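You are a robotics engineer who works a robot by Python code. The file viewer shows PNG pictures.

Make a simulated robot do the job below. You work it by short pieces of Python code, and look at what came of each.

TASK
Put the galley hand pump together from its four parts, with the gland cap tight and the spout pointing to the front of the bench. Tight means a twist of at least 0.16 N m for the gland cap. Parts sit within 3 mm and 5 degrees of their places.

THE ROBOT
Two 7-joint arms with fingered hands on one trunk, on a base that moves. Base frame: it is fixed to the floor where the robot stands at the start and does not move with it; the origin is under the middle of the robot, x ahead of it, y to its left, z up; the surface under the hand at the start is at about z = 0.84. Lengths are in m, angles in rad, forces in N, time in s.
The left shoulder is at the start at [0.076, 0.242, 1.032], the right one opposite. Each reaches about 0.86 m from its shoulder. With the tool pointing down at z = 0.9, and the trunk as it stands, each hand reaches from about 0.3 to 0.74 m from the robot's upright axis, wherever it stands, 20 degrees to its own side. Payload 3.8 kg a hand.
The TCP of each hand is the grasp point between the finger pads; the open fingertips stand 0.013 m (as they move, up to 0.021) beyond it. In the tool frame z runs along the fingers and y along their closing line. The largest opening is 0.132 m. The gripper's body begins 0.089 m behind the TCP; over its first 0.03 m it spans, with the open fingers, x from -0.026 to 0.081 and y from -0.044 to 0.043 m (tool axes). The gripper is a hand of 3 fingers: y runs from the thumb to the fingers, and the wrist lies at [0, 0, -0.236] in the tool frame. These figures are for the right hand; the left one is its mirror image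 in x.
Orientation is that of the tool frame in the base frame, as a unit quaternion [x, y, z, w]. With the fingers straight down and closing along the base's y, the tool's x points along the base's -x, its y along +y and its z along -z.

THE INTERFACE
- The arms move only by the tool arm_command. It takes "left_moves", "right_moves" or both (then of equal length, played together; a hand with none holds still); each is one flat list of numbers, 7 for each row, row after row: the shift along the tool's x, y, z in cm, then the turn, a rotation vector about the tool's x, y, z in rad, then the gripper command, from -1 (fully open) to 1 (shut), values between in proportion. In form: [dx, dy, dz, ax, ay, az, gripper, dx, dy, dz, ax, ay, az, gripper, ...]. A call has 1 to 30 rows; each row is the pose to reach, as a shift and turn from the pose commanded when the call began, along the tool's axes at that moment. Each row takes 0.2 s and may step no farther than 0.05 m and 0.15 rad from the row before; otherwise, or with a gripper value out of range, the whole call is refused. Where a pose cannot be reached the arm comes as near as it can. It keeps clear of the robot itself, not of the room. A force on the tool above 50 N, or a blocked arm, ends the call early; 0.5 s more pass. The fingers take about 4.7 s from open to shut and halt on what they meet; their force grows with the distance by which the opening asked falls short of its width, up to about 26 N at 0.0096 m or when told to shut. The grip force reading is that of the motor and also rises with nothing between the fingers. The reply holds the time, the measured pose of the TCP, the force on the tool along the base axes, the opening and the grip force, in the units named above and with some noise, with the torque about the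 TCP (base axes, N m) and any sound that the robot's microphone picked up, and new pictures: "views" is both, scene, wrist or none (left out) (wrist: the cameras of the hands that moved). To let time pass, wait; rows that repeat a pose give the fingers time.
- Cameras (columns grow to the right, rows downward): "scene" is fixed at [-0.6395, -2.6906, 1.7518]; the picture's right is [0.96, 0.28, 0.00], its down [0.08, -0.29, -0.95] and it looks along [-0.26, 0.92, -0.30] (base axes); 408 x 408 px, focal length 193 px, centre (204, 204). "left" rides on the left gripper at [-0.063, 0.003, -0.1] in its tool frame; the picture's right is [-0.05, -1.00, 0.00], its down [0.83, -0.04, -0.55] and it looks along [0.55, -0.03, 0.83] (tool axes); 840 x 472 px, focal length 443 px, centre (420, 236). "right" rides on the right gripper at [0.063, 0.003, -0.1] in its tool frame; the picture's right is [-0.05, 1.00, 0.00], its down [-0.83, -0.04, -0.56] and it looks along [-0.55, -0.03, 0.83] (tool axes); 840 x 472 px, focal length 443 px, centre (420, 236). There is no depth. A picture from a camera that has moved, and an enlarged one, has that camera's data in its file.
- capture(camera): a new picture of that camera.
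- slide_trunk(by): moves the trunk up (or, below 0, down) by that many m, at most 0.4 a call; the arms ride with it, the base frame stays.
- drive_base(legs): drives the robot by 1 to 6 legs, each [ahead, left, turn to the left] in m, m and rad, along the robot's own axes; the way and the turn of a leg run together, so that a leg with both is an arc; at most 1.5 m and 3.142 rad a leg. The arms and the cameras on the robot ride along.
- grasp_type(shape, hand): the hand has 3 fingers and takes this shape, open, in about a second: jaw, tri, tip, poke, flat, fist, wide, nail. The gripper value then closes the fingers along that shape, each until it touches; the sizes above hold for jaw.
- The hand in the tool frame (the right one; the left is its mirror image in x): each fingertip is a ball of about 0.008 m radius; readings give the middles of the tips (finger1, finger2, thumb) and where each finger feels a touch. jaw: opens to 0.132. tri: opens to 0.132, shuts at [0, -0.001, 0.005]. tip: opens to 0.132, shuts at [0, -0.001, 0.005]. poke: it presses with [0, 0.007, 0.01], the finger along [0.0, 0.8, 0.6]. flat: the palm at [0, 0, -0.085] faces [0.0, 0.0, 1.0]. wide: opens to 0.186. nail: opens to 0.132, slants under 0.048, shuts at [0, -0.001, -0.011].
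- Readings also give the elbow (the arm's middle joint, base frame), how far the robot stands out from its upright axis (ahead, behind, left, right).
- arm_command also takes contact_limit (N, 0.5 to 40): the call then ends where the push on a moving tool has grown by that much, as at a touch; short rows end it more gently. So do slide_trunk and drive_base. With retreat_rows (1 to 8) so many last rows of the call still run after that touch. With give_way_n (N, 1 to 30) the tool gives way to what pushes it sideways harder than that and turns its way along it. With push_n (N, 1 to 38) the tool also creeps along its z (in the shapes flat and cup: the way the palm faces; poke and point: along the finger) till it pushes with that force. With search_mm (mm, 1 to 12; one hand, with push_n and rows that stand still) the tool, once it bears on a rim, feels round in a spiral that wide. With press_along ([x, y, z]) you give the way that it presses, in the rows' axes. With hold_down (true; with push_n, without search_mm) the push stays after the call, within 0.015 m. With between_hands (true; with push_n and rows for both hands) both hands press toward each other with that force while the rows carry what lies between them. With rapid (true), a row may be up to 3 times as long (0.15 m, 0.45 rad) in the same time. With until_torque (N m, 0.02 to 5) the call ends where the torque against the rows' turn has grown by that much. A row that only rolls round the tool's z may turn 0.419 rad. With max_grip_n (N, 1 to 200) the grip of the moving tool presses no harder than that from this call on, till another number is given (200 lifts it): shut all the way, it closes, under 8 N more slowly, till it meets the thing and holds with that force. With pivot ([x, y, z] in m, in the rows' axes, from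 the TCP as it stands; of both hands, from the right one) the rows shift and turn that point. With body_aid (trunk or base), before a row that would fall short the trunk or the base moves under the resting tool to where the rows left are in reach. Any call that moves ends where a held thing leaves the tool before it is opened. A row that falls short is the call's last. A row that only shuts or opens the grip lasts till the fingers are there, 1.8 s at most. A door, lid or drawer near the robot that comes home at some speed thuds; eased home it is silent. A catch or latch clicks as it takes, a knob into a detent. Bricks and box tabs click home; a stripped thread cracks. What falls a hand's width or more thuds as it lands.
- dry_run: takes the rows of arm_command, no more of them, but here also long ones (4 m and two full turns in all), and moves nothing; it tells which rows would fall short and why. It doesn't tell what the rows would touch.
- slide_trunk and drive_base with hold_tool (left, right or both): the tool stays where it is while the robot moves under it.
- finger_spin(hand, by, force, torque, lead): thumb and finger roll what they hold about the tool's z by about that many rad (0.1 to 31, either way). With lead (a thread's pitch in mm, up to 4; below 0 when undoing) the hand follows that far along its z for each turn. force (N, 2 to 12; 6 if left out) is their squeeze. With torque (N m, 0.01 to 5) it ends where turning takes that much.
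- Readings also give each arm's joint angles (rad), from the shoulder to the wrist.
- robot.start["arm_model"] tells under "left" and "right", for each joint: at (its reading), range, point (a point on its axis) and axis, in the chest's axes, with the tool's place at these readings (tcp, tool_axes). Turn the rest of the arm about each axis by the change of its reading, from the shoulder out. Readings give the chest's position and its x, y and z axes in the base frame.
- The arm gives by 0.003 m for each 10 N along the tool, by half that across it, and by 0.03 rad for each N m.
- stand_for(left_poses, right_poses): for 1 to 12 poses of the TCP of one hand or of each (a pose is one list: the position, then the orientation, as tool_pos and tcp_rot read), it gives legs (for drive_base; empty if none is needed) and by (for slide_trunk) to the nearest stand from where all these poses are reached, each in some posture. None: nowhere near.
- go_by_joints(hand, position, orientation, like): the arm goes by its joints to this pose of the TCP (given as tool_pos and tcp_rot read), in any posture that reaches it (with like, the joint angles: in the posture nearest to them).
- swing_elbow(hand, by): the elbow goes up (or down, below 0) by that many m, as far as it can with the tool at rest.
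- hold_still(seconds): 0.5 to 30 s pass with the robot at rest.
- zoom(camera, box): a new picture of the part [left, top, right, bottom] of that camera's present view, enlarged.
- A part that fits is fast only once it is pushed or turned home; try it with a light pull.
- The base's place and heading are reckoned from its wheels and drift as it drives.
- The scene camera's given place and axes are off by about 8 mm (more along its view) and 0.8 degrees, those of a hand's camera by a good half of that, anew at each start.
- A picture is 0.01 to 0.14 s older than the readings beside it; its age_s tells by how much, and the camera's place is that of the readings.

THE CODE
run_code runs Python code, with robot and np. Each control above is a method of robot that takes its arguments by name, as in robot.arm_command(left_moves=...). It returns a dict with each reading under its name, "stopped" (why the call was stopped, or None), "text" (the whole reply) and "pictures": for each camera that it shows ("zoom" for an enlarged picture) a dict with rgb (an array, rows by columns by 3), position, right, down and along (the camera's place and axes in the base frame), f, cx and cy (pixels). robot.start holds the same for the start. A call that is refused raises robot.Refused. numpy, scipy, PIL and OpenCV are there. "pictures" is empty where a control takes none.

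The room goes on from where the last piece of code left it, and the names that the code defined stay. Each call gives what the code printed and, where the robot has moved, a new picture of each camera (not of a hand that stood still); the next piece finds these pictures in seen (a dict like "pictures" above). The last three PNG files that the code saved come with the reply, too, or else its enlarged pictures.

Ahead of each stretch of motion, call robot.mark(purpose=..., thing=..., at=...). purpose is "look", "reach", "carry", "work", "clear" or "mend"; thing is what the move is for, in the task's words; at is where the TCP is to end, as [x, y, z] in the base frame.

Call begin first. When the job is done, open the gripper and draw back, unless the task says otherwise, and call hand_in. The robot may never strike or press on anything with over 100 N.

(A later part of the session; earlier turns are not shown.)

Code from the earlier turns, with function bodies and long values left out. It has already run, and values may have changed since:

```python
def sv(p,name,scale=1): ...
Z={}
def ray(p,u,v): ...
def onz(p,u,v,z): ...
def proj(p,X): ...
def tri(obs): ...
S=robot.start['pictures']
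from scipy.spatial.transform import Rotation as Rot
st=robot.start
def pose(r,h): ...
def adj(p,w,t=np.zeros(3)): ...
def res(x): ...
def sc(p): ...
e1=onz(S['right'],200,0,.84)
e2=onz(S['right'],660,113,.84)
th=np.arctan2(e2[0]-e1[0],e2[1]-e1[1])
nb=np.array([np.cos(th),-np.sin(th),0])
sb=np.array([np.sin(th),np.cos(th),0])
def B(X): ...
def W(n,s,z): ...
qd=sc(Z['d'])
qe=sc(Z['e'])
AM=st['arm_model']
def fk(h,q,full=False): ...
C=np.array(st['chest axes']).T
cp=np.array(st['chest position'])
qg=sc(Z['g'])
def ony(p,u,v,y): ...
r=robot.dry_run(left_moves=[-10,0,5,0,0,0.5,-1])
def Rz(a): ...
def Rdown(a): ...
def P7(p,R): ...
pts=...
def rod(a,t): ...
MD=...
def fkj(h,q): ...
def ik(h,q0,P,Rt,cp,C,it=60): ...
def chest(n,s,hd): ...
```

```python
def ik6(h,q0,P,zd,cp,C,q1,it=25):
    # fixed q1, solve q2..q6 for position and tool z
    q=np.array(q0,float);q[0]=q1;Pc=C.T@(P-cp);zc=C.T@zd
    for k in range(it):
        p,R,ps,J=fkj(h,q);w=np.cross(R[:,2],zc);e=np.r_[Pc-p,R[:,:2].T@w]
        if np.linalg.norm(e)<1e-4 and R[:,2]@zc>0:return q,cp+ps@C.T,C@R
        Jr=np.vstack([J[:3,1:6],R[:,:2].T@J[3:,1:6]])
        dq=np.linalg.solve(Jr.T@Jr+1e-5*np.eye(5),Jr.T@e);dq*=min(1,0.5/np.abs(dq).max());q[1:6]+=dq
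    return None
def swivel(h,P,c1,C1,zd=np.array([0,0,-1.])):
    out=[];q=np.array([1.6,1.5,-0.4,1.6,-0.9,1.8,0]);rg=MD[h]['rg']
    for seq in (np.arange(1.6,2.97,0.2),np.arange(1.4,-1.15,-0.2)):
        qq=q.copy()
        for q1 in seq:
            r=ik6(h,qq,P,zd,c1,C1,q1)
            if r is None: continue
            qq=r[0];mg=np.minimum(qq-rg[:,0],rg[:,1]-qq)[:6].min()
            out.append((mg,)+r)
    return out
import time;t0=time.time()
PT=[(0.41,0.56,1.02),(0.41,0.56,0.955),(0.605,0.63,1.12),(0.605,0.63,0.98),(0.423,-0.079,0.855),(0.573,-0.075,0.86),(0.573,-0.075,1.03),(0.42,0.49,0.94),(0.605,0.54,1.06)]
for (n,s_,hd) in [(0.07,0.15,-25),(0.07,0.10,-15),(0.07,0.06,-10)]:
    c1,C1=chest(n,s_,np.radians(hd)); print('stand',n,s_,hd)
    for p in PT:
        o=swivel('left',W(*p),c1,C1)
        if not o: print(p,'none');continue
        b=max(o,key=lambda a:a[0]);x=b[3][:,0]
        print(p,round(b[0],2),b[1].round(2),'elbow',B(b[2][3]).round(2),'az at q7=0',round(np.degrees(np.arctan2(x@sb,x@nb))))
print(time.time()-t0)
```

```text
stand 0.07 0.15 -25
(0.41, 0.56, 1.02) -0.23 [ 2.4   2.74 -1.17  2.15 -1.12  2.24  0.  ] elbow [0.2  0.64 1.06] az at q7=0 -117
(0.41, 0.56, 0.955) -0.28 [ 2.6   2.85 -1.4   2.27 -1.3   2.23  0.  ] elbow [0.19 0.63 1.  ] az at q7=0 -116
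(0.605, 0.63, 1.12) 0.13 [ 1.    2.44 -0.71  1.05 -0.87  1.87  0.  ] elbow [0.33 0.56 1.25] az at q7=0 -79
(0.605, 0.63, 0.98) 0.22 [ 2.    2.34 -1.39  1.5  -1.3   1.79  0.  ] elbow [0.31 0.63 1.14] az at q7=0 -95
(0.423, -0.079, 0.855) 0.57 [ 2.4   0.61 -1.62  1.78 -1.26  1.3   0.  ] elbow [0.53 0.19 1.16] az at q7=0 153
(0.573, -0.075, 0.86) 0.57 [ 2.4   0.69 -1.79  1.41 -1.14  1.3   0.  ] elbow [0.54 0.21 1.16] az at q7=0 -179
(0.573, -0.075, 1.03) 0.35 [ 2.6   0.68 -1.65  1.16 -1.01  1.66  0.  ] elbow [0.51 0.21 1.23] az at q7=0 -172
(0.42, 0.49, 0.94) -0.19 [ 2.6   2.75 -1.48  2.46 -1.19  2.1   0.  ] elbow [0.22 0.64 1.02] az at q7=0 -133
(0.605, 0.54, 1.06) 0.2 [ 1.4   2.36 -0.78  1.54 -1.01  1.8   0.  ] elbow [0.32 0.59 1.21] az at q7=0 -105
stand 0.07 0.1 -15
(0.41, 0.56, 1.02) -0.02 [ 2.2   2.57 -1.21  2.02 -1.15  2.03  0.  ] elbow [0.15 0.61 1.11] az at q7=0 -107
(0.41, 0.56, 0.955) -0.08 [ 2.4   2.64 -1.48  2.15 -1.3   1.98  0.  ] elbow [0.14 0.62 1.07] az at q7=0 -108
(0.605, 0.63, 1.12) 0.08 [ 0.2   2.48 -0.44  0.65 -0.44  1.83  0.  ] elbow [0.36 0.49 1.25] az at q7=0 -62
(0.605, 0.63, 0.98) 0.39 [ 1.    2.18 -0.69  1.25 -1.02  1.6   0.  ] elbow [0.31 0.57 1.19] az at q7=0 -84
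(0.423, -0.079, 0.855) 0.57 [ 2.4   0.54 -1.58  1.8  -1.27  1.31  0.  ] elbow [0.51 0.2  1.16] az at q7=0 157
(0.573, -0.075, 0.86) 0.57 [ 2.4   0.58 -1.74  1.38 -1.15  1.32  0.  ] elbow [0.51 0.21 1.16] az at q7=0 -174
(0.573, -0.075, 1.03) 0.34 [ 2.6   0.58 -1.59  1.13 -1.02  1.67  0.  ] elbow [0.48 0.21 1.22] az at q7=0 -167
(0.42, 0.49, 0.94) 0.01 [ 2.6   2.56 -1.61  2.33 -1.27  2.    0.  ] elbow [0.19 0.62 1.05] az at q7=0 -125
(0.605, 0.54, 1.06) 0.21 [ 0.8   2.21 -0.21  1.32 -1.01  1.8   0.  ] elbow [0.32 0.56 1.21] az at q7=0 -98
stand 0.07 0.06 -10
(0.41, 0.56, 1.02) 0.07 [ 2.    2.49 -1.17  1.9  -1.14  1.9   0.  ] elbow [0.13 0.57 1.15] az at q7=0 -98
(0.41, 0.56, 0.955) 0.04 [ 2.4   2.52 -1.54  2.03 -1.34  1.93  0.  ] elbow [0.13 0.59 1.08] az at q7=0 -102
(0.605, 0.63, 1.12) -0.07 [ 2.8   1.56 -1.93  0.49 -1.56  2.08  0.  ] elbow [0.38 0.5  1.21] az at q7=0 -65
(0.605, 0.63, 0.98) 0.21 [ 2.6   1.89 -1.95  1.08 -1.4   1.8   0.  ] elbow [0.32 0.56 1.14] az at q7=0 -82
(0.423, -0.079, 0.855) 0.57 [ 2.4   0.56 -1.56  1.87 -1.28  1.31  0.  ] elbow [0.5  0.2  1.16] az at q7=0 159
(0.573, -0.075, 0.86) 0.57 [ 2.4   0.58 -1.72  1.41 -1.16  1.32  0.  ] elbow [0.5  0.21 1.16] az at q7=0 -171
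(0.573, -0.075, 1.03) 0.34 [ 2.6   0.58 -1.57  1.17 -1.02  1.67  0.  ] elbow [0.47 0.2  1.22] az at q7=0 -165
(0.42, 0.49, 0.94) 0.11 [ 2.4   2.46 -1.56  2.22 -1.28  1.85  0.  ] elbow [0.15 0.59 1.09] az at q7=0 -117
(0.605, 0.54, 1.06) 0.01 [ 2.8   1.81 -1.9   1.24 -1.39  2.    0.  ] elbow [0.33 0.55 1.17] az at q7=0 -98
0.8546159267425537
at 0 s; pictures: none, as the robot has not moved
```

```python
for n in [0.04,0.08]:
  for s_ in [0.10,0.15,0.20,0.25]:
    for hd in [-10,0,8,16]:
        c1,C1=chest(n,s_,np.radians(hd));m=[]
        for p in PT+[(0.47,0.58,1.10)]:
            o=swivel('left',W(*p),c1,C1); m.append(max([a[0] for a in o]) if o else -9)
        print(n,s_,hd,np.round(m,2),round(min(m),2))
```

```text
0.04 0.1 -10 [ 0.14  0.15 -0.03  0.26  0.57  0.57  0.29  0.25  0.09  0.11] -0.03
0.04 0.1 0 [ 0.29  0.39 -9.    0.34  0.57  0.49 -9.    0.4   0.17 -0.1 ] -9
0.04 0.1 8 [ 0.32  0.46 -9.    0.33  0.47 -9.   -9.    0.4   0.22  0.04] -9
0.04 0.1 16 [ 0.27  0.38 -9.   -9.    0.31 -9.   -9.    0.45  0.03  0.16] -9
0.04 0.15 -10 [ 0.18  0.2  -0.06  0.38  0.57  0.57 -9.    0.21  0.11  0.1 ] -9
0.04 0.15 0 [ 0.3   0.42  0.12  0.37  0.47 -9.   -9.    0.4   0.17 -0.06] -9
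0.04 0.15 8 [ 0.18  0.36 -9.    0.33  0.29 -9.   -9.    0.39  0.22  0.07] -9
0.04 0.15 16 [ 0.27  0.39 -9.    0.33  0.09 -9.   -9.    0.47  0.24  0.17] -9
0.04 0.2 -10 [ 0.21  0.23 -0.06  0.27  0.53 -9.   -9.    0.17  0.15  0.13] -9
0.04 0.2 0 [ 0.2   0.36  0.1  -0.43  0.27 -9.   -9.    0.39  0.19 -0.02] -9
0.04 0.2 8 [ 0.34  0.42  0.02  0.37  0.02 -9.   -9.    0.35  0.23  0.11] -9
0.04 0.2 16 [ 0.3   0.41 -9.    0.33 -9.   -9.   -9.    0.48  0.24  0.17] -9
0.04 0.25 -10 [ 0.26  0.18 -0.04  0.37  0.31 -9.   -9.    0.23  0.17 -0.12] -9
0.04 0.25 0 [ 0.33  0.38  0.11  0.37 -9.   -9.   -9.    0.36  0.21 -0.6 ] -9
0.04 0.25 8 [ 0.29  0.35  0.17  0.37 -9.   -9.   -9.    0.34  0.24  0.15] -9
0.04 0.25 16 [ 0.34  0.43 -9.    0.37 -9.   -9.   -9.    0.47  0.24  0.17] -9
0.08 0.1 -10 [ 0.05  0.03 -0.04  0.38  0.57  0.57  0.31  0.13  0.04  0.11] -0.04
0.08 0.1 0 [0.27 0.31 0.04 0.33 0.57 0.57 0.21 0.27 0.17 0.16] 0.04
0.08 0.1 8 [ 0.23  0.43 -9.    0.37  0.48  0.33 -9.    0.44  0.19 -0.02] -9
0.08 0.1 16 [ 0.32  0.43 -9.    0.33  0.34 -9.   -9.    0.43  0.23  0.11] -9
0.08 0.15 -10 [ 0.1   0.09 -0.09  0.39  0.57  0.57  0.24  0.1   0.04  0.11] -0.09
0.08 0.15 0 [ 0.25  0.3   0.03  0.34  0.47  0.35 -9.    0.22  0.17 -0.12] -9
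0.08 0.15 8 [ 0.25  0.32  0.14  0.37  0.32 -9.   -9.    0.27  0.2   0.01] -9
0.08 0.15 16 [ 0.31  0.37 -9.    0.36  0.15 -9.   -9.    0.37  0.24  0.13] -9
0.08 0.2 -10 [ 0.15  0.12 -0.14  0.21  0.52  0.44 -9.    0.04  0.09  0.07] -9
0.08 0.2 0 [ 0.27  0.23  0.03  0.35  0.3  -9.   -9.    0.25  0.17 -0.07] -9
0.08 0.2 8 [ 0.34  0.4   0.14  0.37  0.11 -9.   -9.    0.23  0.22  0.17] -9
0.08 0.2 16 [ 0.29  0.38  0.03  0.37 -0.14 -9.   -9.    0.33  0.25  0.16] -9
0.08 0.25 -10 [ 0.2   0.06 -0.1   0.39  0.32 -9.   -9.    0.04  0.14  0.13] -9
0.08 0.25 0 [ 0.26  0.19  0.06  0.37  0.02 -9.   -9.    0.23  0.19  0.17] -9
0.08 0.25 8 [ 0.34  0.36  0.15  0.37 -9.   -9.   -9.    0.23  0.24  0.17] -9
0.08 0.25 16 [ 0.32  0.33  0.17  0.37 -9.   -9.   -9.    0.32  0.26  0.17] -9
at 0 s; pictures: none, as the robot has not moved
```

```python
def ons(p,u,v,s_):
    o,d=ray(p,u,v); return B(o+d*(s_-o@sb)/(d@sb))
print('barrel top',ons(qe,438/2,270/2,0.63),ons(qe,382/2,265/2,0.63),ons(qe,495/2,277/2,0.63),'socket',ons(qe,435/2,427/2,0.54))
print('rod top',ons(qd,467/2,268/2,0.56),'spout top',ons(qd,560/2,338/2,0.486),'tip',ons(qd,648/2,455/2,0.486),'collar',ons(qd,436/2,515/2,0.486))
def swivel(h,P,c1,C1,zd=np.array([0,0,-1.])):
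    out=[];rg=MD[h]['rg']
    for q1 in np.arange(-0.4,2.97,0.2):
        for q in ([0,2.2,-0.4,1.2,-0.9,1.8,0],[0,1.0,-1.5,1.4,-1.1,1.5,0]):
            r=ik6(h,q,P,zd,c1,C1,q1)
            if r is None: continue
            qq=r[0];mg=np.minimum(qq-rg[:,0],rg[:,1]-qq)[:6].min()
            out.append((mg,)+r)
    return out
PT=[(0.41,0.56,1.02),(0.41,0.56,0.955),(0.47,0.58,1.10),(0.605,0.63,1.12),(0.605,0.66,1.12),(0.605,0.63,0.98),(0.423,-0.079,0.855),(0.573,-0.075,0.86),(0.573,-0.075,0.96),(0.5,0.0,1.04),(0.42,0.49,0.94),(0.605,0.54,1.06)]
for n,s_,hd in [(0.1,0.12,0),(0.1,0.15,0),(0.1,0.15,3),(0.1,0.18,0)]:
    c1,C1=chest(n,s_,np.radians(hd));m=[];el=[]
    for p in PT:
        o=swivel('left',W(*p),c1,C1); b=max(o,key=lambda a:a[0]) if o else None; m.append(b[0] if o else -9); el.append(b[1][3] if o else 0)
    print(n,s_,hd,np.round(m,2),np.round(el,2))
```

```text
barrel top [0.6037 0.63   0.9847] [0.5846 0.63   0.9838] [0.6231 0.63   0.9846] socket [0.6033 0.54   0.9371]
rod top [0.4087 0.56   0.9714] spout top [0.4398 0.486  0.9634] tip [0.4791 0.486  0.9171] collar [0.4117 0.486  0.8772]
0.1 0.12 0 [ 0.21  0.26  0.13 -0.01 -0.    0.31  0.56  0.54  0.37  0.3   0.18  0.17] [2.08 2.22 1.62 0.94 0.79 1.34 1.52 0.99 0.86 1.38 2.33 1.4 ]
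0.1 0.15 0 [ 0.25  0.24 -0.11 -0.01 -0.01  0.31  0.47  0.4   0.37  0.27  0.15  0.17] [2.14 2.28 1.67 1.05 0.94 1.43 1.38 0.78 0.59 1.26 2.37 1.46]
0.1 0.15 3 [ 0.3   0.27 -0.1   0.04  0.04  0.35  0.4   0.29  0.22  0.25  0.23  0.17] [2.1  2.24 1.74 0.99 0.88 1.39 1.32 0.64 0.32 1.19 2.28 1.41]
0.1 0.18 0 [ 0.27  0.2  -0.11 -0.01 -0.01  0.32  0.37  0.19 -9.    0.23  0.16  0.17] [2.19 2.32 1.72 1.14 1.05 1.51 1.21 0.4  0.   1.11 2.35 1.5 ]
at 0 s; pictures: none, as the robot has not moved
```

```python
LOG=[]
def keep(r):
    global cur
    cur=r; LOG.append(r); return r
def show(r,h='left'):
    p,R=pose(r,h);x=R[:,0]
    print('t',r['t'],'stopped',r['stopped'],'| B',B(p),'az',round(np.degrees(np.arctan2(x@sb,x@nb)),1),'zdir',B(R[:,2]),'\n F',r[h+'_ft_force'],'M',r[h+'_moment'],'w',r[h+'_width'],'g',r[h+'_gripper_force'],'\n q',r[h+'_joint angles'],'elbow',B(np.array(r[h+'_elbow'])).round(3))
tgt=W(0.10,0.14,0); turn=-th+np.radians(1)
al=Rz(-turn/2)@tgt/np.sinc(turn/2/np.pi)
robot.mark(purpose='reach',thing='plunger of the hand pump',at=[float(a) for a in W(0.41,0.56,0.955)])
r=keep(robot.drive_base(legs=[[float(al[0]),float(al[1]),float(turn)]])); print(r['text'])
```

```text
t: 2.1
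left_tool_pos: [0.586, 0.3384, 1.1114]
left_tcp_rot: [0.131, 0.991, 0.0, -0.001]
left_ft_force: [1.0, -0.7, 0.0]
left_moment: [0.01, 0.0, -0.03]
left_width: 0.1317
left_gripper_force: 0.1
left_shape: jaw
left_fingertips: [[-0.0122, 0.0732, 0.0053], [0.0124, 0.0741, 0.0052], [-0.0004, -0.0746, 0.0043]]
left_joint angles: [0.578, 2.269, 0.478, 1.737, -0.794, 1.869, -0.967]
left_elbow: [0.3902, 0.5349, 1.2438]
right_tool_pos: [0.4257, 0.0157, 1.1797]
right_tcp_rot: [0.132, 0.991, 0.0, 0.0]
right_ft_force: [0.3, 0.2, 0.1]
right_moment: [-0.01, 0.01, 0.03]
right_width: 0.1318
right_gripper_force: 0.0
right_shape: jaw
right_fingertips: [[0.0116, 0.0744, 0.0049], [-0.0125, 0.0745, 0.0046], [-0.0005, -0.0752, 0.0042]]
right_joint angles: [2.7, 0.778, -0.974, 1.639, -0.801, 2.011, -2.936]
right_elbow: [0.3877, -0.2407, 1.2693]
trunk travel left (down, up): [-0.346, 0.136]
robot x, y, heading: [0.1347, 0.1067, -0.264]
stands out: [0.462, 0.28, 0.562, 0.339]
chest position: [0.1802, 0.0933, 1.0438]
chest axes: [[0.8406, -0.2278, -0.4914], [0.2614, 0.9652, -0.0003], [0.4744, -0.1282, 0.8709]]
at 2 s; pictures: scene, right, left
```

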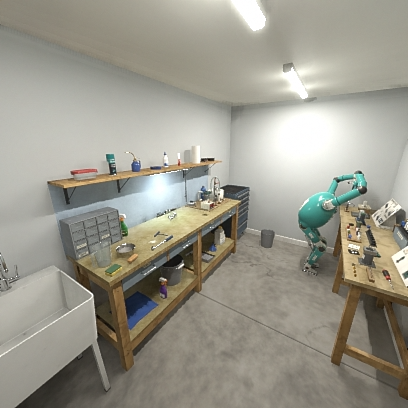

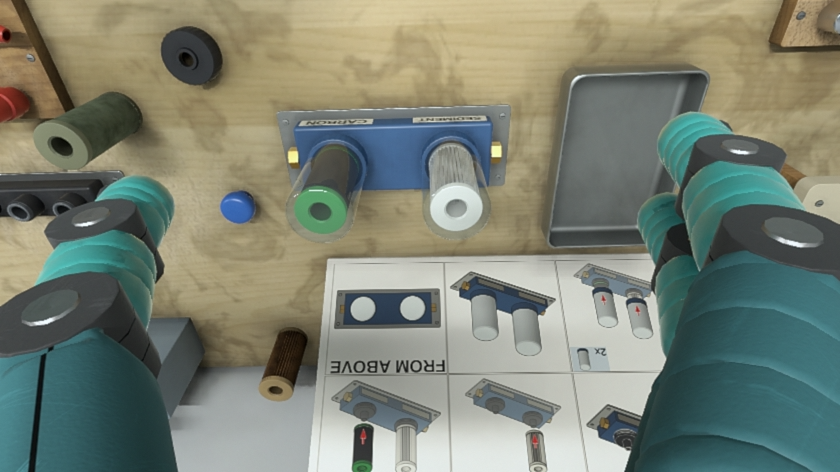

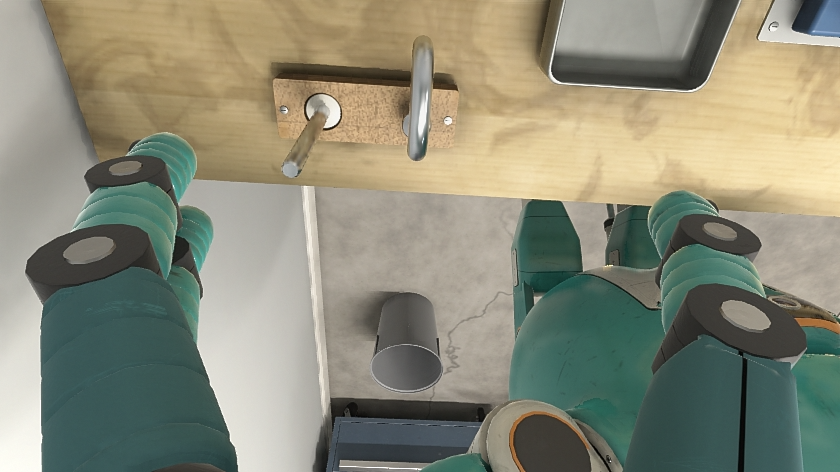

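```python
P={}
P['L1']=seen['left'];P['R1']=seen['right']
def zm(name,cam,box,scale=1.5,save=True):
    r=robot.zoom(camera=cam,box=[int(b) for b in box]); p=r['pictures']['zoom']; p['cam']=cam; P[name]=p
    if save: sv(p,name+'.png',scale)
    return p
for i in range(3):
    r=robot.capture(camera='left'); p=r['pictures']['left']; print(r['text'],p['position'],p['along'],p['right'])
print(P['L1']['position'],P['L1']['along'])
zm('L1a','left',[240,25,520,185]); zm('L1b','left',[235,85,405,185]); zm('R1a','right',[122,15,262,95]); zm('R1b','right',[168,168,308,248],save=False)
```

```text
taken [0.6491 0.3233 1.2112] [-0.542   0.1159 -0.8324] [-0.2098 -0.9778  0.0004]
taken [0.6491 0.3233 1.2112] [-0.542   0.1159 -0.8324] [-0.2098 -0.9778  0.0004]
taken [0.6491 0.3233 1.2112] [-0.542   0.1159 -0.8324] [-0.2098 -0.9778  0.0004]
[0.6491 0.3233 1.2112] [-0.542   0.1159 -0.8324]
at 2 s; pictures: L1a.png, L1b.png, R1a.png
```

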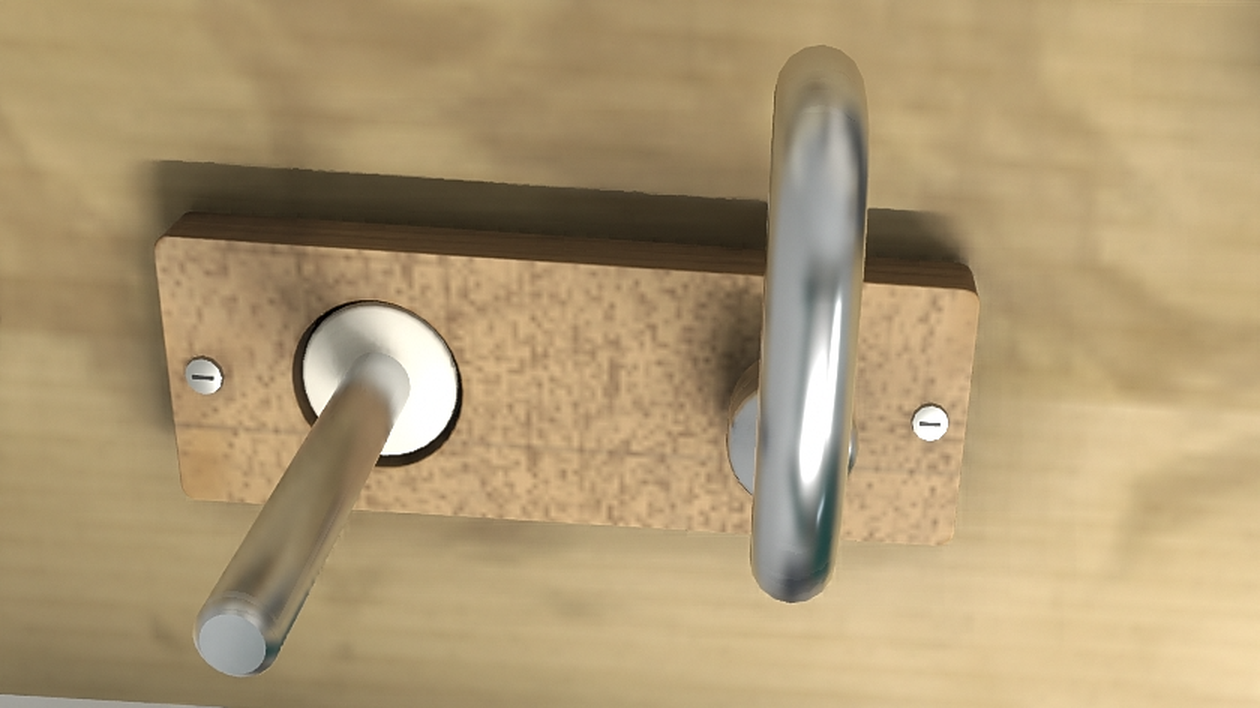

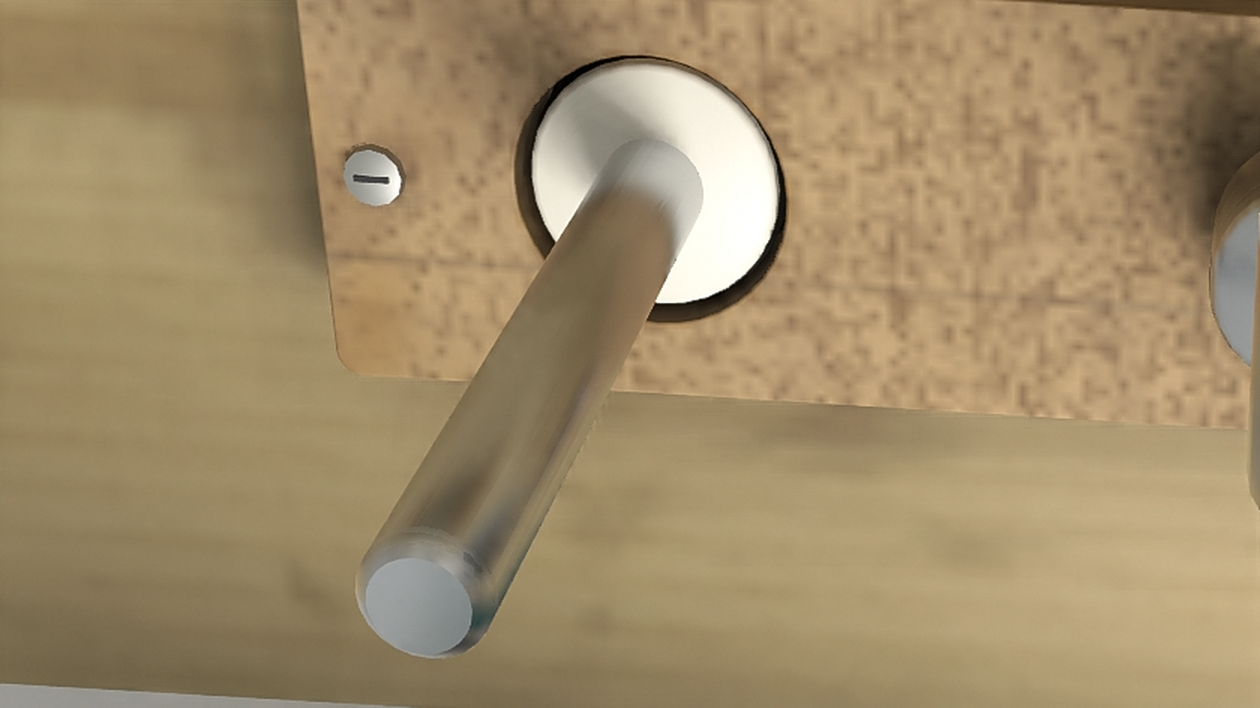

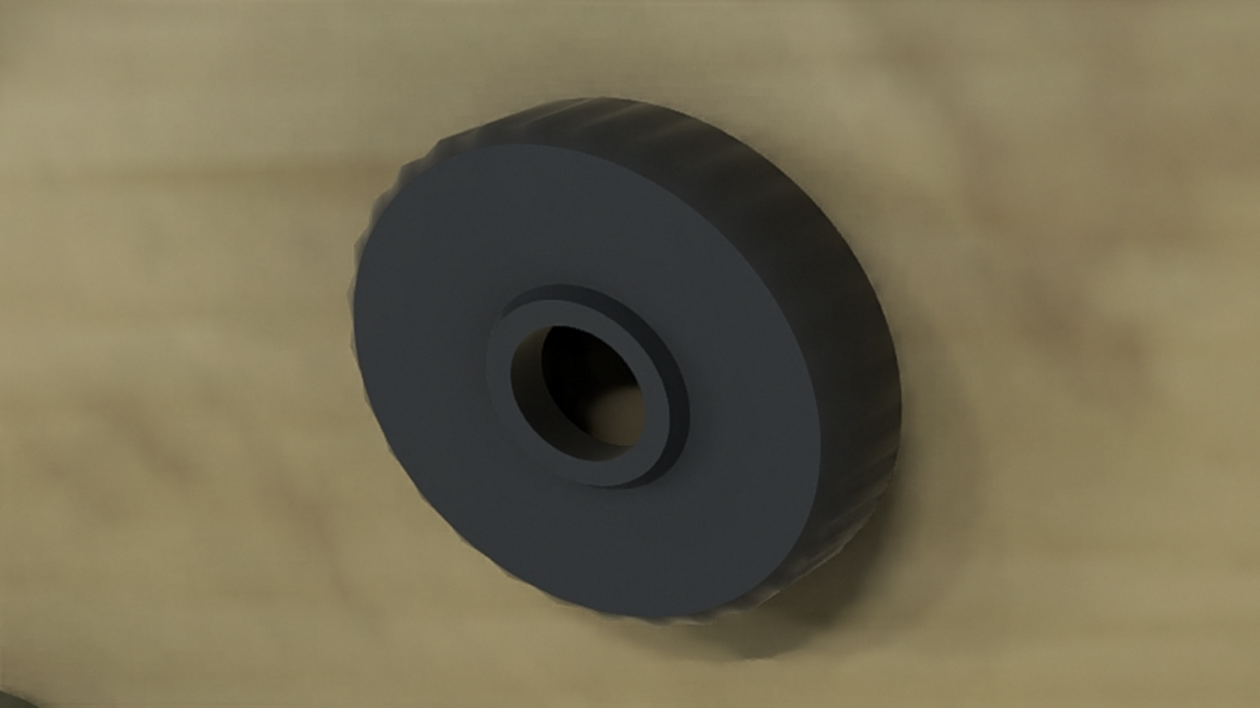

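```python
def px(name,u,v,scale=1.5): return (P[name],u/scale,v/scale)
print('screw',tri([px('L1a',930,423),(P['R1'],802,16)]))
print('cap',B(tri([px('R1a',577,393),(Z['r1'],590/1.5,185/1.5)])[0]),tri([px('R1a',577,393),(Z['r1'],590/1.5,185/1.5)])[1])
print('knob',B(tri([(P['R1'],237,207),(S['right'],241,252)])[0]))
print('piston',B(onz(*px('L1b',655,180),0.856)),'rod top',[B(onz(*px('L1b',419,607),z)) for z in (0.96,0.97,0.98)])
c1=np.array(cur['chest position']);C1=np.array(cur['chest axes']).T
CAMT={}
for h in ['left','right']:
    p,R=pose(st,h);c=S[h];CAMT[h]=dict(position=R.T@(c['position']-p),right=R.T@c['right'],down=R.T@c['down'],along=R.T@c['along'])
print(CAMT)
def camat(h,p,R):
    c=CAMT[h];return dict(position=p+R@c['position'],right=R@c['right'],down=R@c['down'],along=R@c['along'],f=442.8,cx=420,cy=236)
from scipy.optimize import minimize
q0=np.array(cur['right_joint angles']);rg=MD['right']['rg']
def parkcost(q,v=False):
    p,R,ps,J=fkj('right',q);p=c1+C1@p;R=C1@R;ps=c1+ps@C1.T;c=camat('right',p,R)
    pen=0;X=W(0.605,0.6,1.0);d=X-c['position'];dist=np.linalg.norm(d);d/=dist
    pen+=max(0,np.arccos(d@c['along'])-0.3)**2
    for k,a in enumerate([p,ps[5],ps[3],c['position']]):
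        b=B(a);pen+=10*max(0,b[1]+0.32)**2+10*max(0,(1.1 if k!=2 else 1.05)-b[2])**2
    pen+=10*max(0,c['position'][2]-1.25)**2+10*max(0,B(c['position'])[0]-0.5)**2
    if v: print(q.round(2),'tcp',B(p),'wrist',B(ps[5]),'elbow',B(ps[3]),'cam',B(c['position']),'z',B(R[:,2]),'x',B(R[:,0]),proj(c,X),pen)
    return 100*pen+0.1*np.sum((q-q0)**2*[1,1,1,1,.5,.5,.2])+dist
rng=np.random.default_rng(0);sol=[]
for i in range(8):
    s=minimize(parkcost,np.clip(q0+rng.normal(size=7)*(0.8 if i else 0),rg[:,0]+.15,rg[:,1]-.15),bounds=[(a+.15,b-.15) for a,b in rg],method='L-BFGS-B');sol.append(s)
sol.sort(key=lambda s:s.fun)
for s in sol[:8:2]: print(round(s.fun,2));parkcost(s.x,True)
```

```text
screw (array([0.5212, 0.3291, 0.855 ]), [array([-7.2, 11.5]), array([-4.5,  3.9])])
cap [ 0.422  -0.0788  0.8618] [array([-6.7,  5.9]), array([ 2.7, -1.4])]
knob [ 0.5757 -0.0749  0.8598]
piston [0.4152 0.5601 0.856 ] rod top [array([0.4107, 0.5622, 0.96  ]), array([0.4156, 0.5593, 0.97  ]), array([0.4206, 0.5564, 0.98  ])]
{'left': {'position': array([-0.0646,  0.0045, -0.0992]), 'right': array([-0.0525, -0.9986,  0.0016]), 'down': array([ 0.8305, -0.0445, -0.5552]), 'along': array([ 0.5545, -0.0277,  0.8317])}, 'right': {'position': array([ 0.0624,  0.0025, -0.1001]), 'right': array([-0.0518,  0.9986, -0.0013]), 'down': array([-0.8309, -0.0438, -0.5545]), 'along': array([-0.5539, -0.0277,  0.8321])}}
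1.38
[ 2.29  2.08 -1.7   1.17  0.25  1.81 -2.85] tcp [ 0.5082 -0.3194  1.1927] wrist [ 0.4697 -0.5524  1.1828] elbow [ 0.2139 -0.4078  1.1271] cam [ 0.5002 -0.4221  1.2503] z [0.163  0.9857 0.0422] x [ 0.0936 -0.058   0.9939] [411.6767  98.7594] 6.528012098112029e-06
1.63
[ 2.82  1.58  0.63  1.37  0.04  1.86 -2.1 ] tcp [-0.0181 -0.3186  1.2134] wrist [ 0.05   -0.5139  1.3278] elbow [ 0.2818 -0.3656  1.2105] cam [-0.0446 -0.4276  1.25  ] z [-0.2886  0.8263 -0.4837] x [-0.8723 -0.4352 -0.2231] [400.5903 373.0064] 2.806774277269803e-05
1.78
[ 1.07  1.56  0.11  0.58  0.2   1.86 -2.85] tcp [ 0.5383 -0.4159  1.2535] wrist [ 0.5052 -0.6138  1.1286] elbow [ 0.314  -0.398   1.0492] cam [ 0.5021 -0.5282  1.2515] z [0.14   0.8371 0.5289] x [-0.3918 -0.4437  0.806 ] [301.5516 305.7652] 7.582765127053047e-05
2.85
[ 1.05  1.59  0.81  1.4   1.91 -1.86 -2.85] tcp [ 0.5474 -0.3178  1.2354] wrist [ 0.3891 -0.4551  1.3447] elbow [ 0.2924 -0.4048  1.0662] cam [ 0.502  -0.4256  1.2507] z [ 0.6697  0.5808 -0.4627] x [ 0.3722 -0.8017 -0.4676] [551.4733 283.8772] 0.00013073326628426887
at 2 s; pictures: none, as the robot has not moved
```

```python
def ease(n):
    t=(np.arange(n)+0.5)/n; k=min(0.5,2.5/n); v=np.minimum(1,np.minimum(t,1-t)/k); return np.cumsum(v)/v.sum()
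def gval(w): return float(np.clip(1-2*w/0.132,-1,1))
def rows_from(h,poses,gs):
    p0,R0=pose(cur,h);out=[]
    for (p,R),g in zip(poses,gs):
        out+=list(R0.T@(p-p0)*100)+list(Rot.from_matrix(R0.T@R).as_rotvec())+[g]
    return [float(a) for a in out]
def poly(pts,rad=0.04):
    pts=[np.array(p,float) for p in pts];out=[pts[0]]
    for i in range(1,len(pts)-1):
        a,b,c=pts[i-1:i+2];r1=min(rad,np.linalg.norm(b-a)/2);r2=min(rad,np.linalg.norm(c-b)/2)
        A=b+(a-b)/np.linalg.norm(a-b)*r1;Cc=b+(c-b)/np.linalg.norm(c-b)*r2
        out+=[(1-t)**2*A+2*t*(1-t)*b+t*t*Cc for t in np.linspace(0,1,12)]
    out.append(pts[-1]);out=np.array(out);L=np.r_[0,np.cumsum(np.linalg.norm(np.diff(out,axis=0),axis=1))]
    return (lambda s:np.array([np.interp(s*L[-1],L,out[:,k]) for k in range(3)])),L[-1]
def plan(h,via,R1=None,n=None,step=0.035,astep=0.14,rad=0.04):
    p0,R0=pose(cur,h);R1=R0 if R1 is None else R1
    f,L=poly([p0]+list(via),rad);w=Rot.from_matrix(R0.T@R1).as_rotvec()
    if n is None:
        n=2
        while np.diff(np.r_[0,ease(n)]).max()*max(L/step,np.linalg.norm(w)/astep)>1:n+=1
    return [(f(s),R0@Rot.from_rotvec(w*s).as_matrix()) for s in ease(n)]
def mk(h,via,R1=None,g=-1,**k):
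    ps=plan(h,via,R1,**k);return rows_from(h,ps,[g]*len(ps))
def sim(h,ps,every=4):
    q=np.array(cur[h+'_joint angles']);c1=np.array(cur['chest position']);C1=np.array(cur['chest axes']).T
    for i,(p,R) in enumerate(ps):
        q,e,pp=ik(h,q,p,R,c1,C1)
        if i%every==0 or i==len(ps)-1:print(i,q.round(2),round(e,4),'elbow',B(pp[3]).round(2),'wrist',B(pp[5]).round(2))
zr=W(0.11,0.99,0);zr/=np.linalg.norm(zr);xr=np.array([0,0,1.]);RP=np.stack([xr,np.cross(zr,xr),zr],1);PP=W(0.5,-0.29,1.16)
pr=plan('right',[PP],RP);print(len(pr));sim('right',pr)
pl=plan('left',[W(0.445,0.52,1.095)],Rdown(np.radians(-80)),n=len(pr));sim('left',pl)
rl=rows_from('left',pl,[-1]*len(pl));rr=rows_from('right',pr,[-1]*len(pr))
print(robot.dry_run(left_moves=rl,right_moves=rr)['text'])
```

```text
18
0 [ 2.69  0.8  -0.97  1.64 -0.79  2.   -2.93] 0.0 elbow [ 0.44 -0.13  1.27] wrist [0.41 0.12 1.42]
4 [ 2.42  1.24 -0.85  1.77 -0.6   1.86 -2.86] 0.0 elbow [ 0.42 -0.28  1.2 ] wrist [ 0.48 -0.05  1.39]
8 [ 1.94  1.68 -0.64  1.72 -0.36  1.77 -2.95] 0.0 elbow [ 0.33 -0.38  1.14] wrist [ 0.52 -0.24  1.33]
12 [ 0.81  1.59  0.44  1.49 -0.31  1.8  -2.75] 0.0 elbow [ 0.28 -0.41  1.05] wrist [ 0.51 -0.41  1.24]
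16 [ 0.5   1.45  0.75  1.3  -0.3   1.76 -2.52] 0.0 elbow [ 0.25 -0.42  1.  ] wrist [ 0.48 -0.52  1.16]
17 [ 0.49  1.45  0.76  1.29 -0.3   1.75 -2.51] 0.0 elbow [ 0.25 -0.42  1.  ] wrist [ 0.47 -0.52  1.16]
0 [ 0.6   2.28  0.44  1.73 -0.78  1.86 -0.96] 0.0 elbow [0.22 0.62 1.24] wrist [0.47 0.49 1.35]
4 [ 0.73  2.33  0.26  1.76 -0.75  1.81 -0.62] 0.0 elbow [0.21 0.62 1.25] wrist [0.46 0.5  1.34]
8 [ 0.82  2.35  0.14  1.79 -0.74  1.79 -0.22] 0.0 elbow [0.19 0.62 1.25] wrist [0.46 0.5  1.34]
12 [ 0.9   2.36  0.04  1.82 -0.74  1.78  0.2 ] 0.0 elbow [0.18 0.62 1.25] wrist [0.45 0.51 1.34]
16 [ 0.97  2.35 -0.03  1.84 -0.75  1.78  0.58] 0.0 elbow [0.18 0.62 1.25] wrist [0.45 0.52 1.33]
17 [ 0.97  2.35 -0.03  1.84 -0.76  1.78  0.61] 0.0 elbow [0.18 0.62 1.25] wrist [0.44 0.52 1.33]
every row is in reach
left fingertips at the last pose, as now bent (base frame): [[0.499, 0.396, 1.091], [0.496, 0.372, 1.091], [0.645, 0.368, 1.092]]
right fingertips at the last pose, as now bent (base frame): [[0.47, -0.441, 1.171], [0.47, -0.441, 1.147], [0.332, -0.385, 1.159]]
at 2 s; pictures: scene
```

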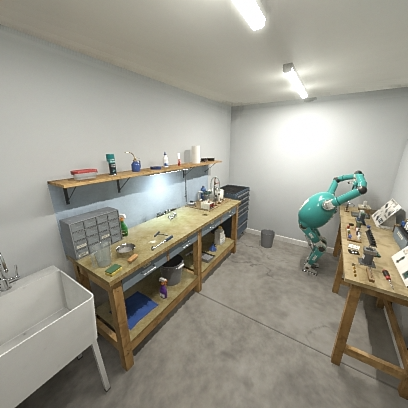

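```python
PP=W(0.5,-0.29,1.21)
pr=plan('right',[PP],RP);pl=plan('left',[W(0.445,0.52,1.095)],Rdown(np.radians(-80)),n=len(pr))
rl=rows_from('left',pl,[-1]*len(pl));rr=rows_from('right',pr,[-1]*len(pr))
d=robot.dry_run(left_moves=rl,right_moves=rr);print(d['text'])
if 'every row is in reach' in d['text']:
    r=keep(robot.arm_command(left_moves=rl,right_moves=rr));show(r);show(r,'right');print(r['chest position'],r['trunk travel left (down, up)'],r['stands out'])
```

```text
every row is in reach
left fingertips at the last pose, as now bent (base frame): [[0.499, 0.396, 1.091], [0.496, 0.372, 1.091], [0.645, 0.368, 1.092]]
right fingertips at the last pose, as now bent (base frame): [[0.47, -0.441, 1.221], [0.47, -0.441, 1.197], [0.332, -0.385, 1.209]]
t 7.3 stopped None | B [0.4451 0.52   1.0966] az -80.1 zdir [ 0.0078 -0.0025 -1.    ] 
 F [0.2, -0.9, -0.5] M [0.02, 0.02, -0.01] w 0.1317 g 0.1 
 q [0.99, 2.332, -0.024, 1.848, -0.763, 1.791, 0.623] elbow [0.18  0.627 1.244]
t 7.3 stopped None | B [ 0.5005 -0.291   1.2085] az 4.9 zdir [ 0.1103  0.9939 -0.0004] 
 F [0.9, 0.5, -0.3] M [0.02, 0.01, -0.01] w 0.1318 g 0.0 
 q [0.572, 1.548, 0.73, 1.199, -0.25, 1.765, -2.452] elbow [ 0.258 -0.416  1.035]
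[0.1802, 0.0932, 1.0436] [-0.346, 0.136] [0.477, 0.28, 0.565, 0.715]
at 7 s; pictures: scene, right, left
```

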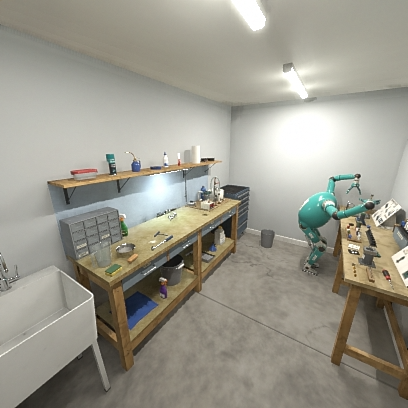

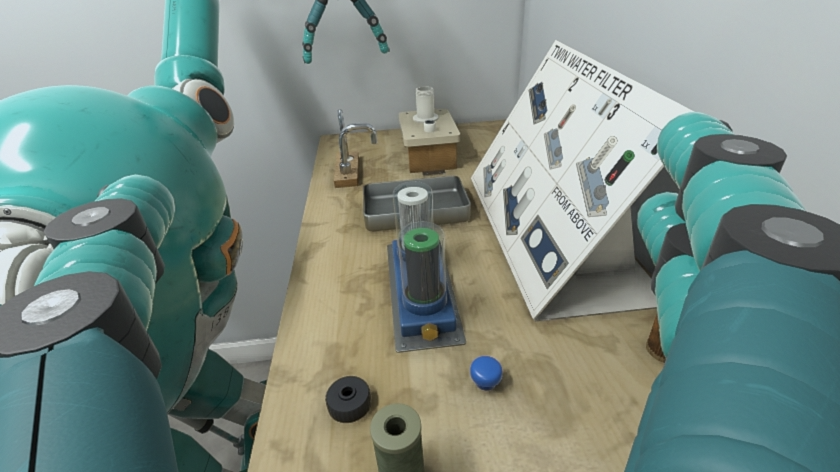

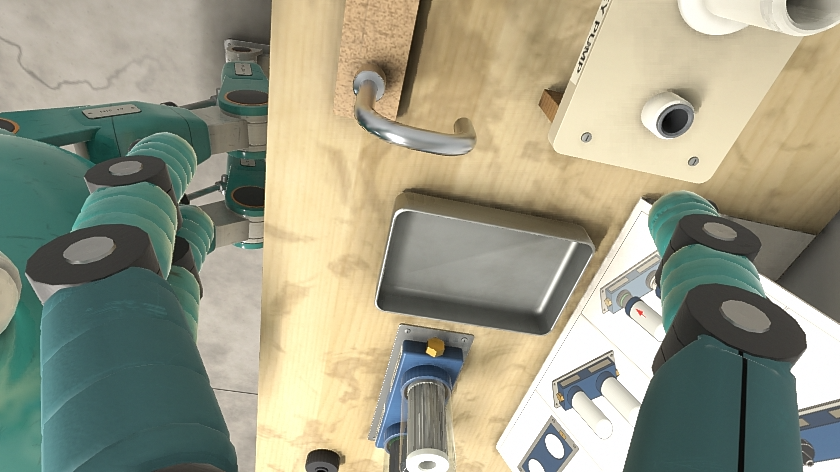

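```python
P['L2']=seen['left'];P['R2']=seen['right']
zm('L2a','left',[550,70,730,180]); zm('L2b','left',[320,55,500,165]); zm('R2a','right',[320,80,470,190],scale=1.5)
zm('R2cap','right',[280,360,420,440],save=False);zm('R2knob','right',[416,333,556,413],save=False);zm('L2c','left',[360,300,500,380],save=False);zm('R2tips','right',[280,10,420,90],save=False)
```

```text
at 7 s; pictures: L2a.png, L2b.png, R2a.png
```

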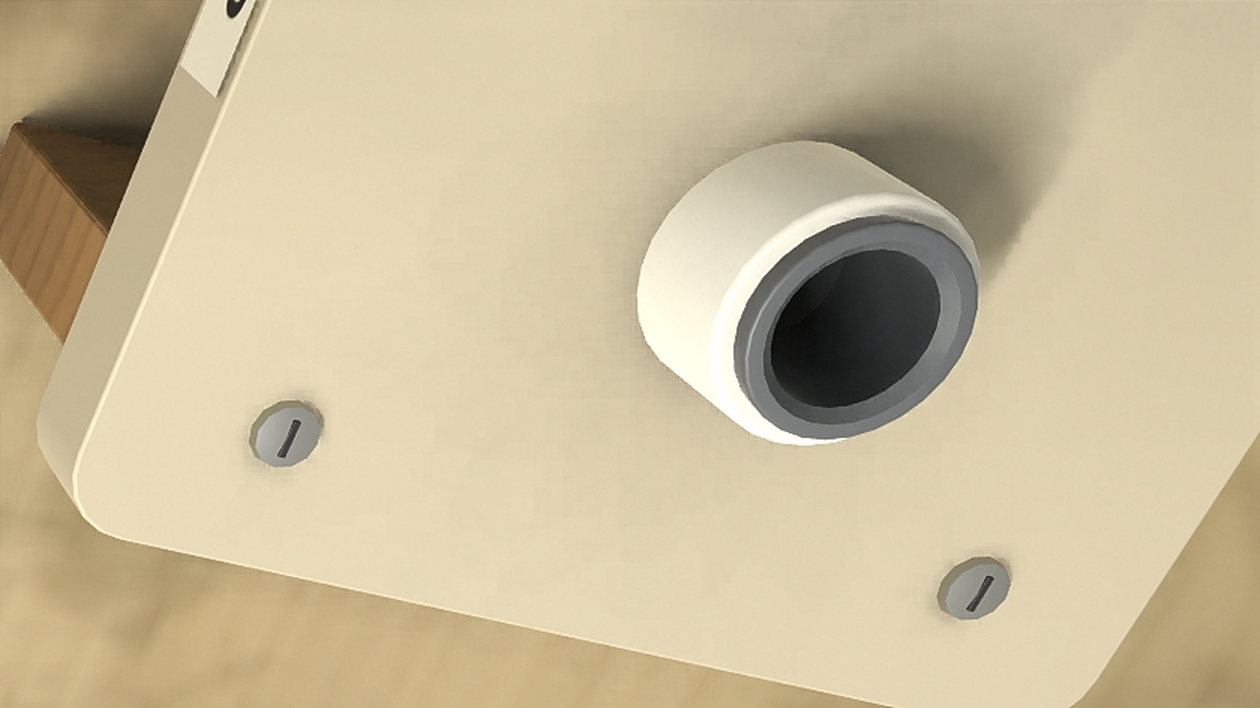

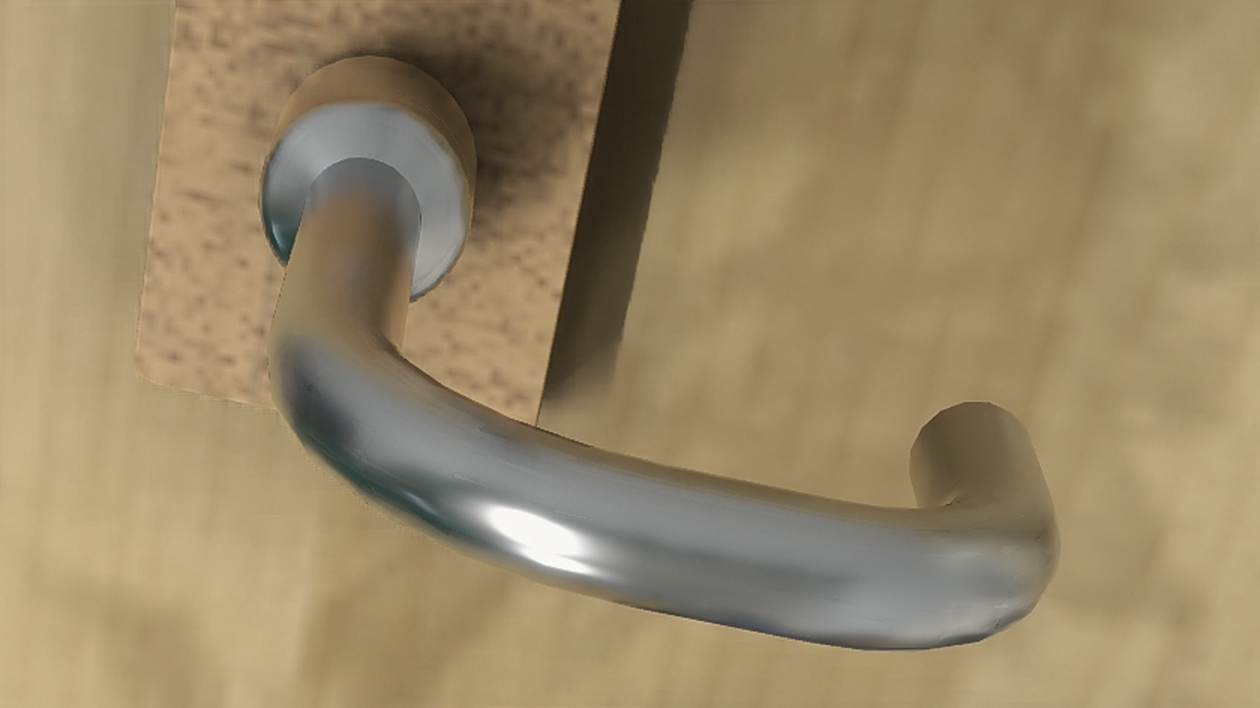

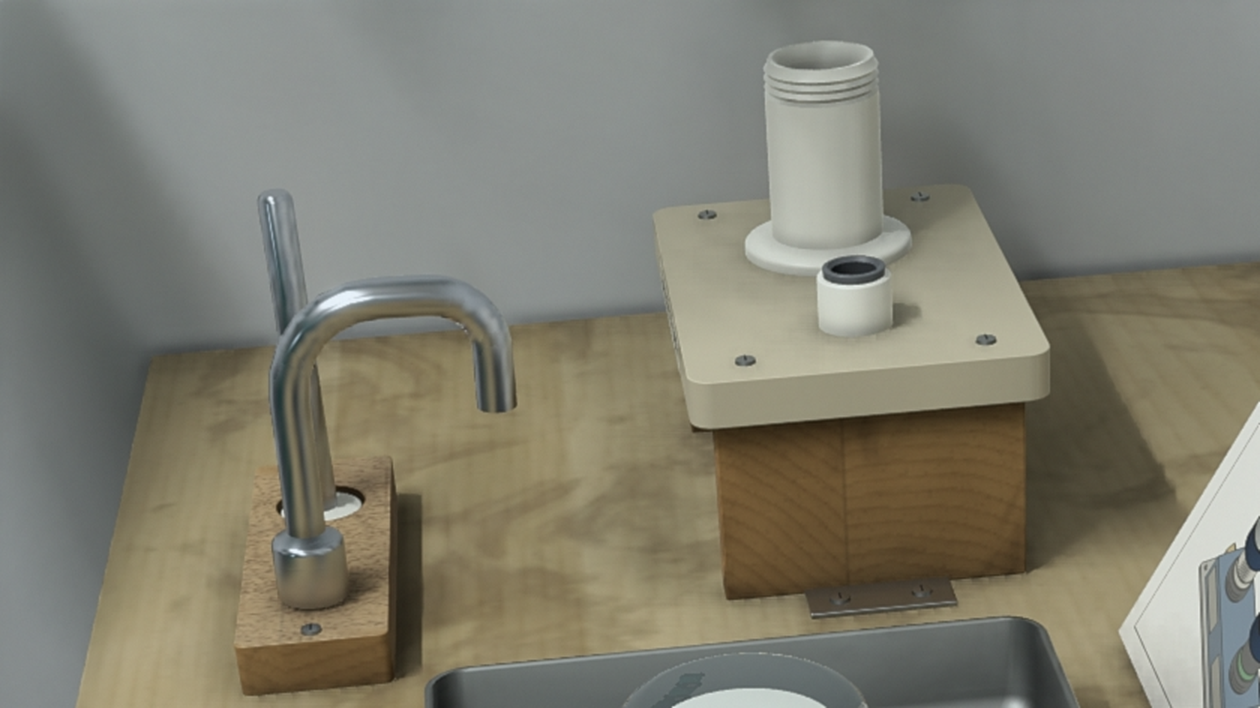

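```python
def go(via,R1=None,g=-1,check=True,cmd={},**k):
    rows=mk('left',via,R1,g,**k)
    if check:
        d=robot.dry_run(left_moves=rows)
        if 'every row is in reach' not in d['text']: print('NOT RUN',d['text']); return None
    r=keep(robot.arm_command(left_moves=rows,**cmd)); show(r); return r
sim('left',plan('left',[W(0.4156,0.559,1.06)],Rdown(0)))
r=go([W(0.4156,0.559,1.06)],Rdown(0))
```

```text
0 [ 0.99  2.33 -0.03  1.84 -0.76  1.79  0.64] 0.0 elbow [0.18 0.63 1.24] wrist [0.44 0.52 1.33]
4 [ 1.11  2.36 -0.19  1.9  -0.77  1.76  1.07] 0.0 elbow [0.16 0.63 1.24] wrist [0.43 0.53 1.32]
8 [ 1.24  2.37 -0.35  1.95 -0.8   1.74  1.56] 0.0 elbow [0.14 0.63 1.23] wrist [0.42 0.55 1.31]
12 [ 1.35  2.36 -0.46  1.98 -0.83  1.75  1.93] 0.0 elbow [0.14 0.64 1.22] wrist [0.42 0.56 1.3 ]
t 10.2 stopped None | B [0.4151 0.5581 1.059 ] az 0.3 zdir [-0.0045  0.0034 -1.    ] 
 F [0.2, -0.5, 0.2] M [0.01, -0.03, -0.02] w 0.1317 g 0.0 
 q [1.326, 2.377, -0.452, 1.983, -0.82, 1.738, 1.92] elbow [0.133 0.638 1.231]
at 10 s; pictures: scene, right, left
```

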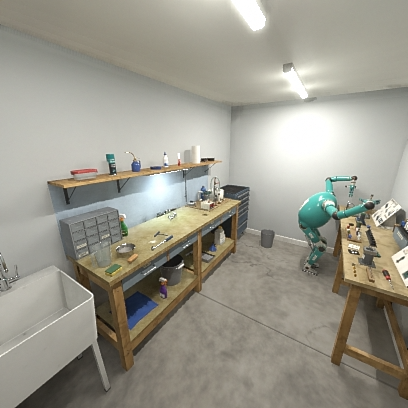

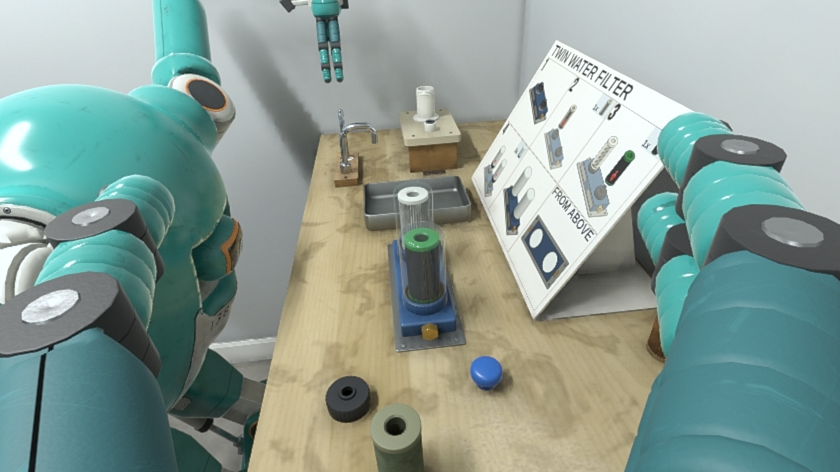

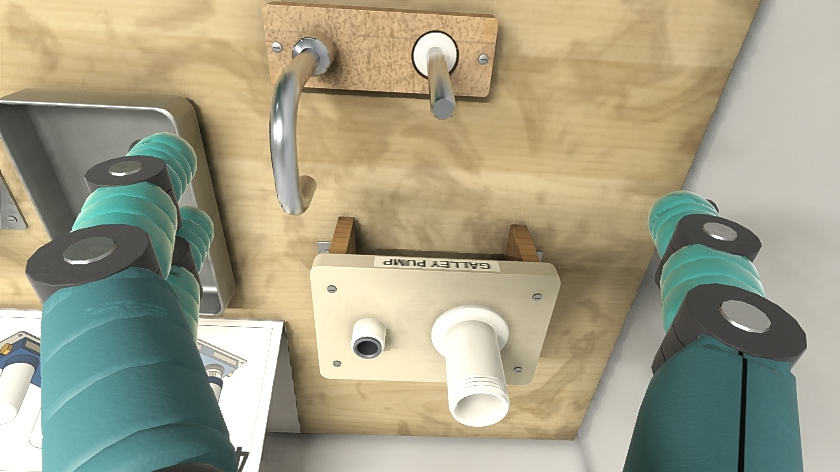

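```python
P['L3']=seen['left'];P['R3']=seen['right']
zm('L3a','left',[255,0,505,140]); zm('L3b','left',[295,275,565,430]); zm('R3a','right',[310,55,470,145])
zm('L3c','left',[180,25,420,225],save=False);zm('L3d','left',[408,360,548,440],save=False);zm('L3e','left',[298,300,438,380],save=False)
for k in ['R2','R3']: print(P[k]['position'],P[k]['along'])
```

```text
[ 0.3655 -0.5122  1.2717] [ 0.2919  0.7807 -0.5525]
[ 0.3653 -0.5118  1.2719] [ 0.2917  0.7804 -0.553 ]
at 10 s; pictures: L3a.png, L3b.png, R3a.png
```

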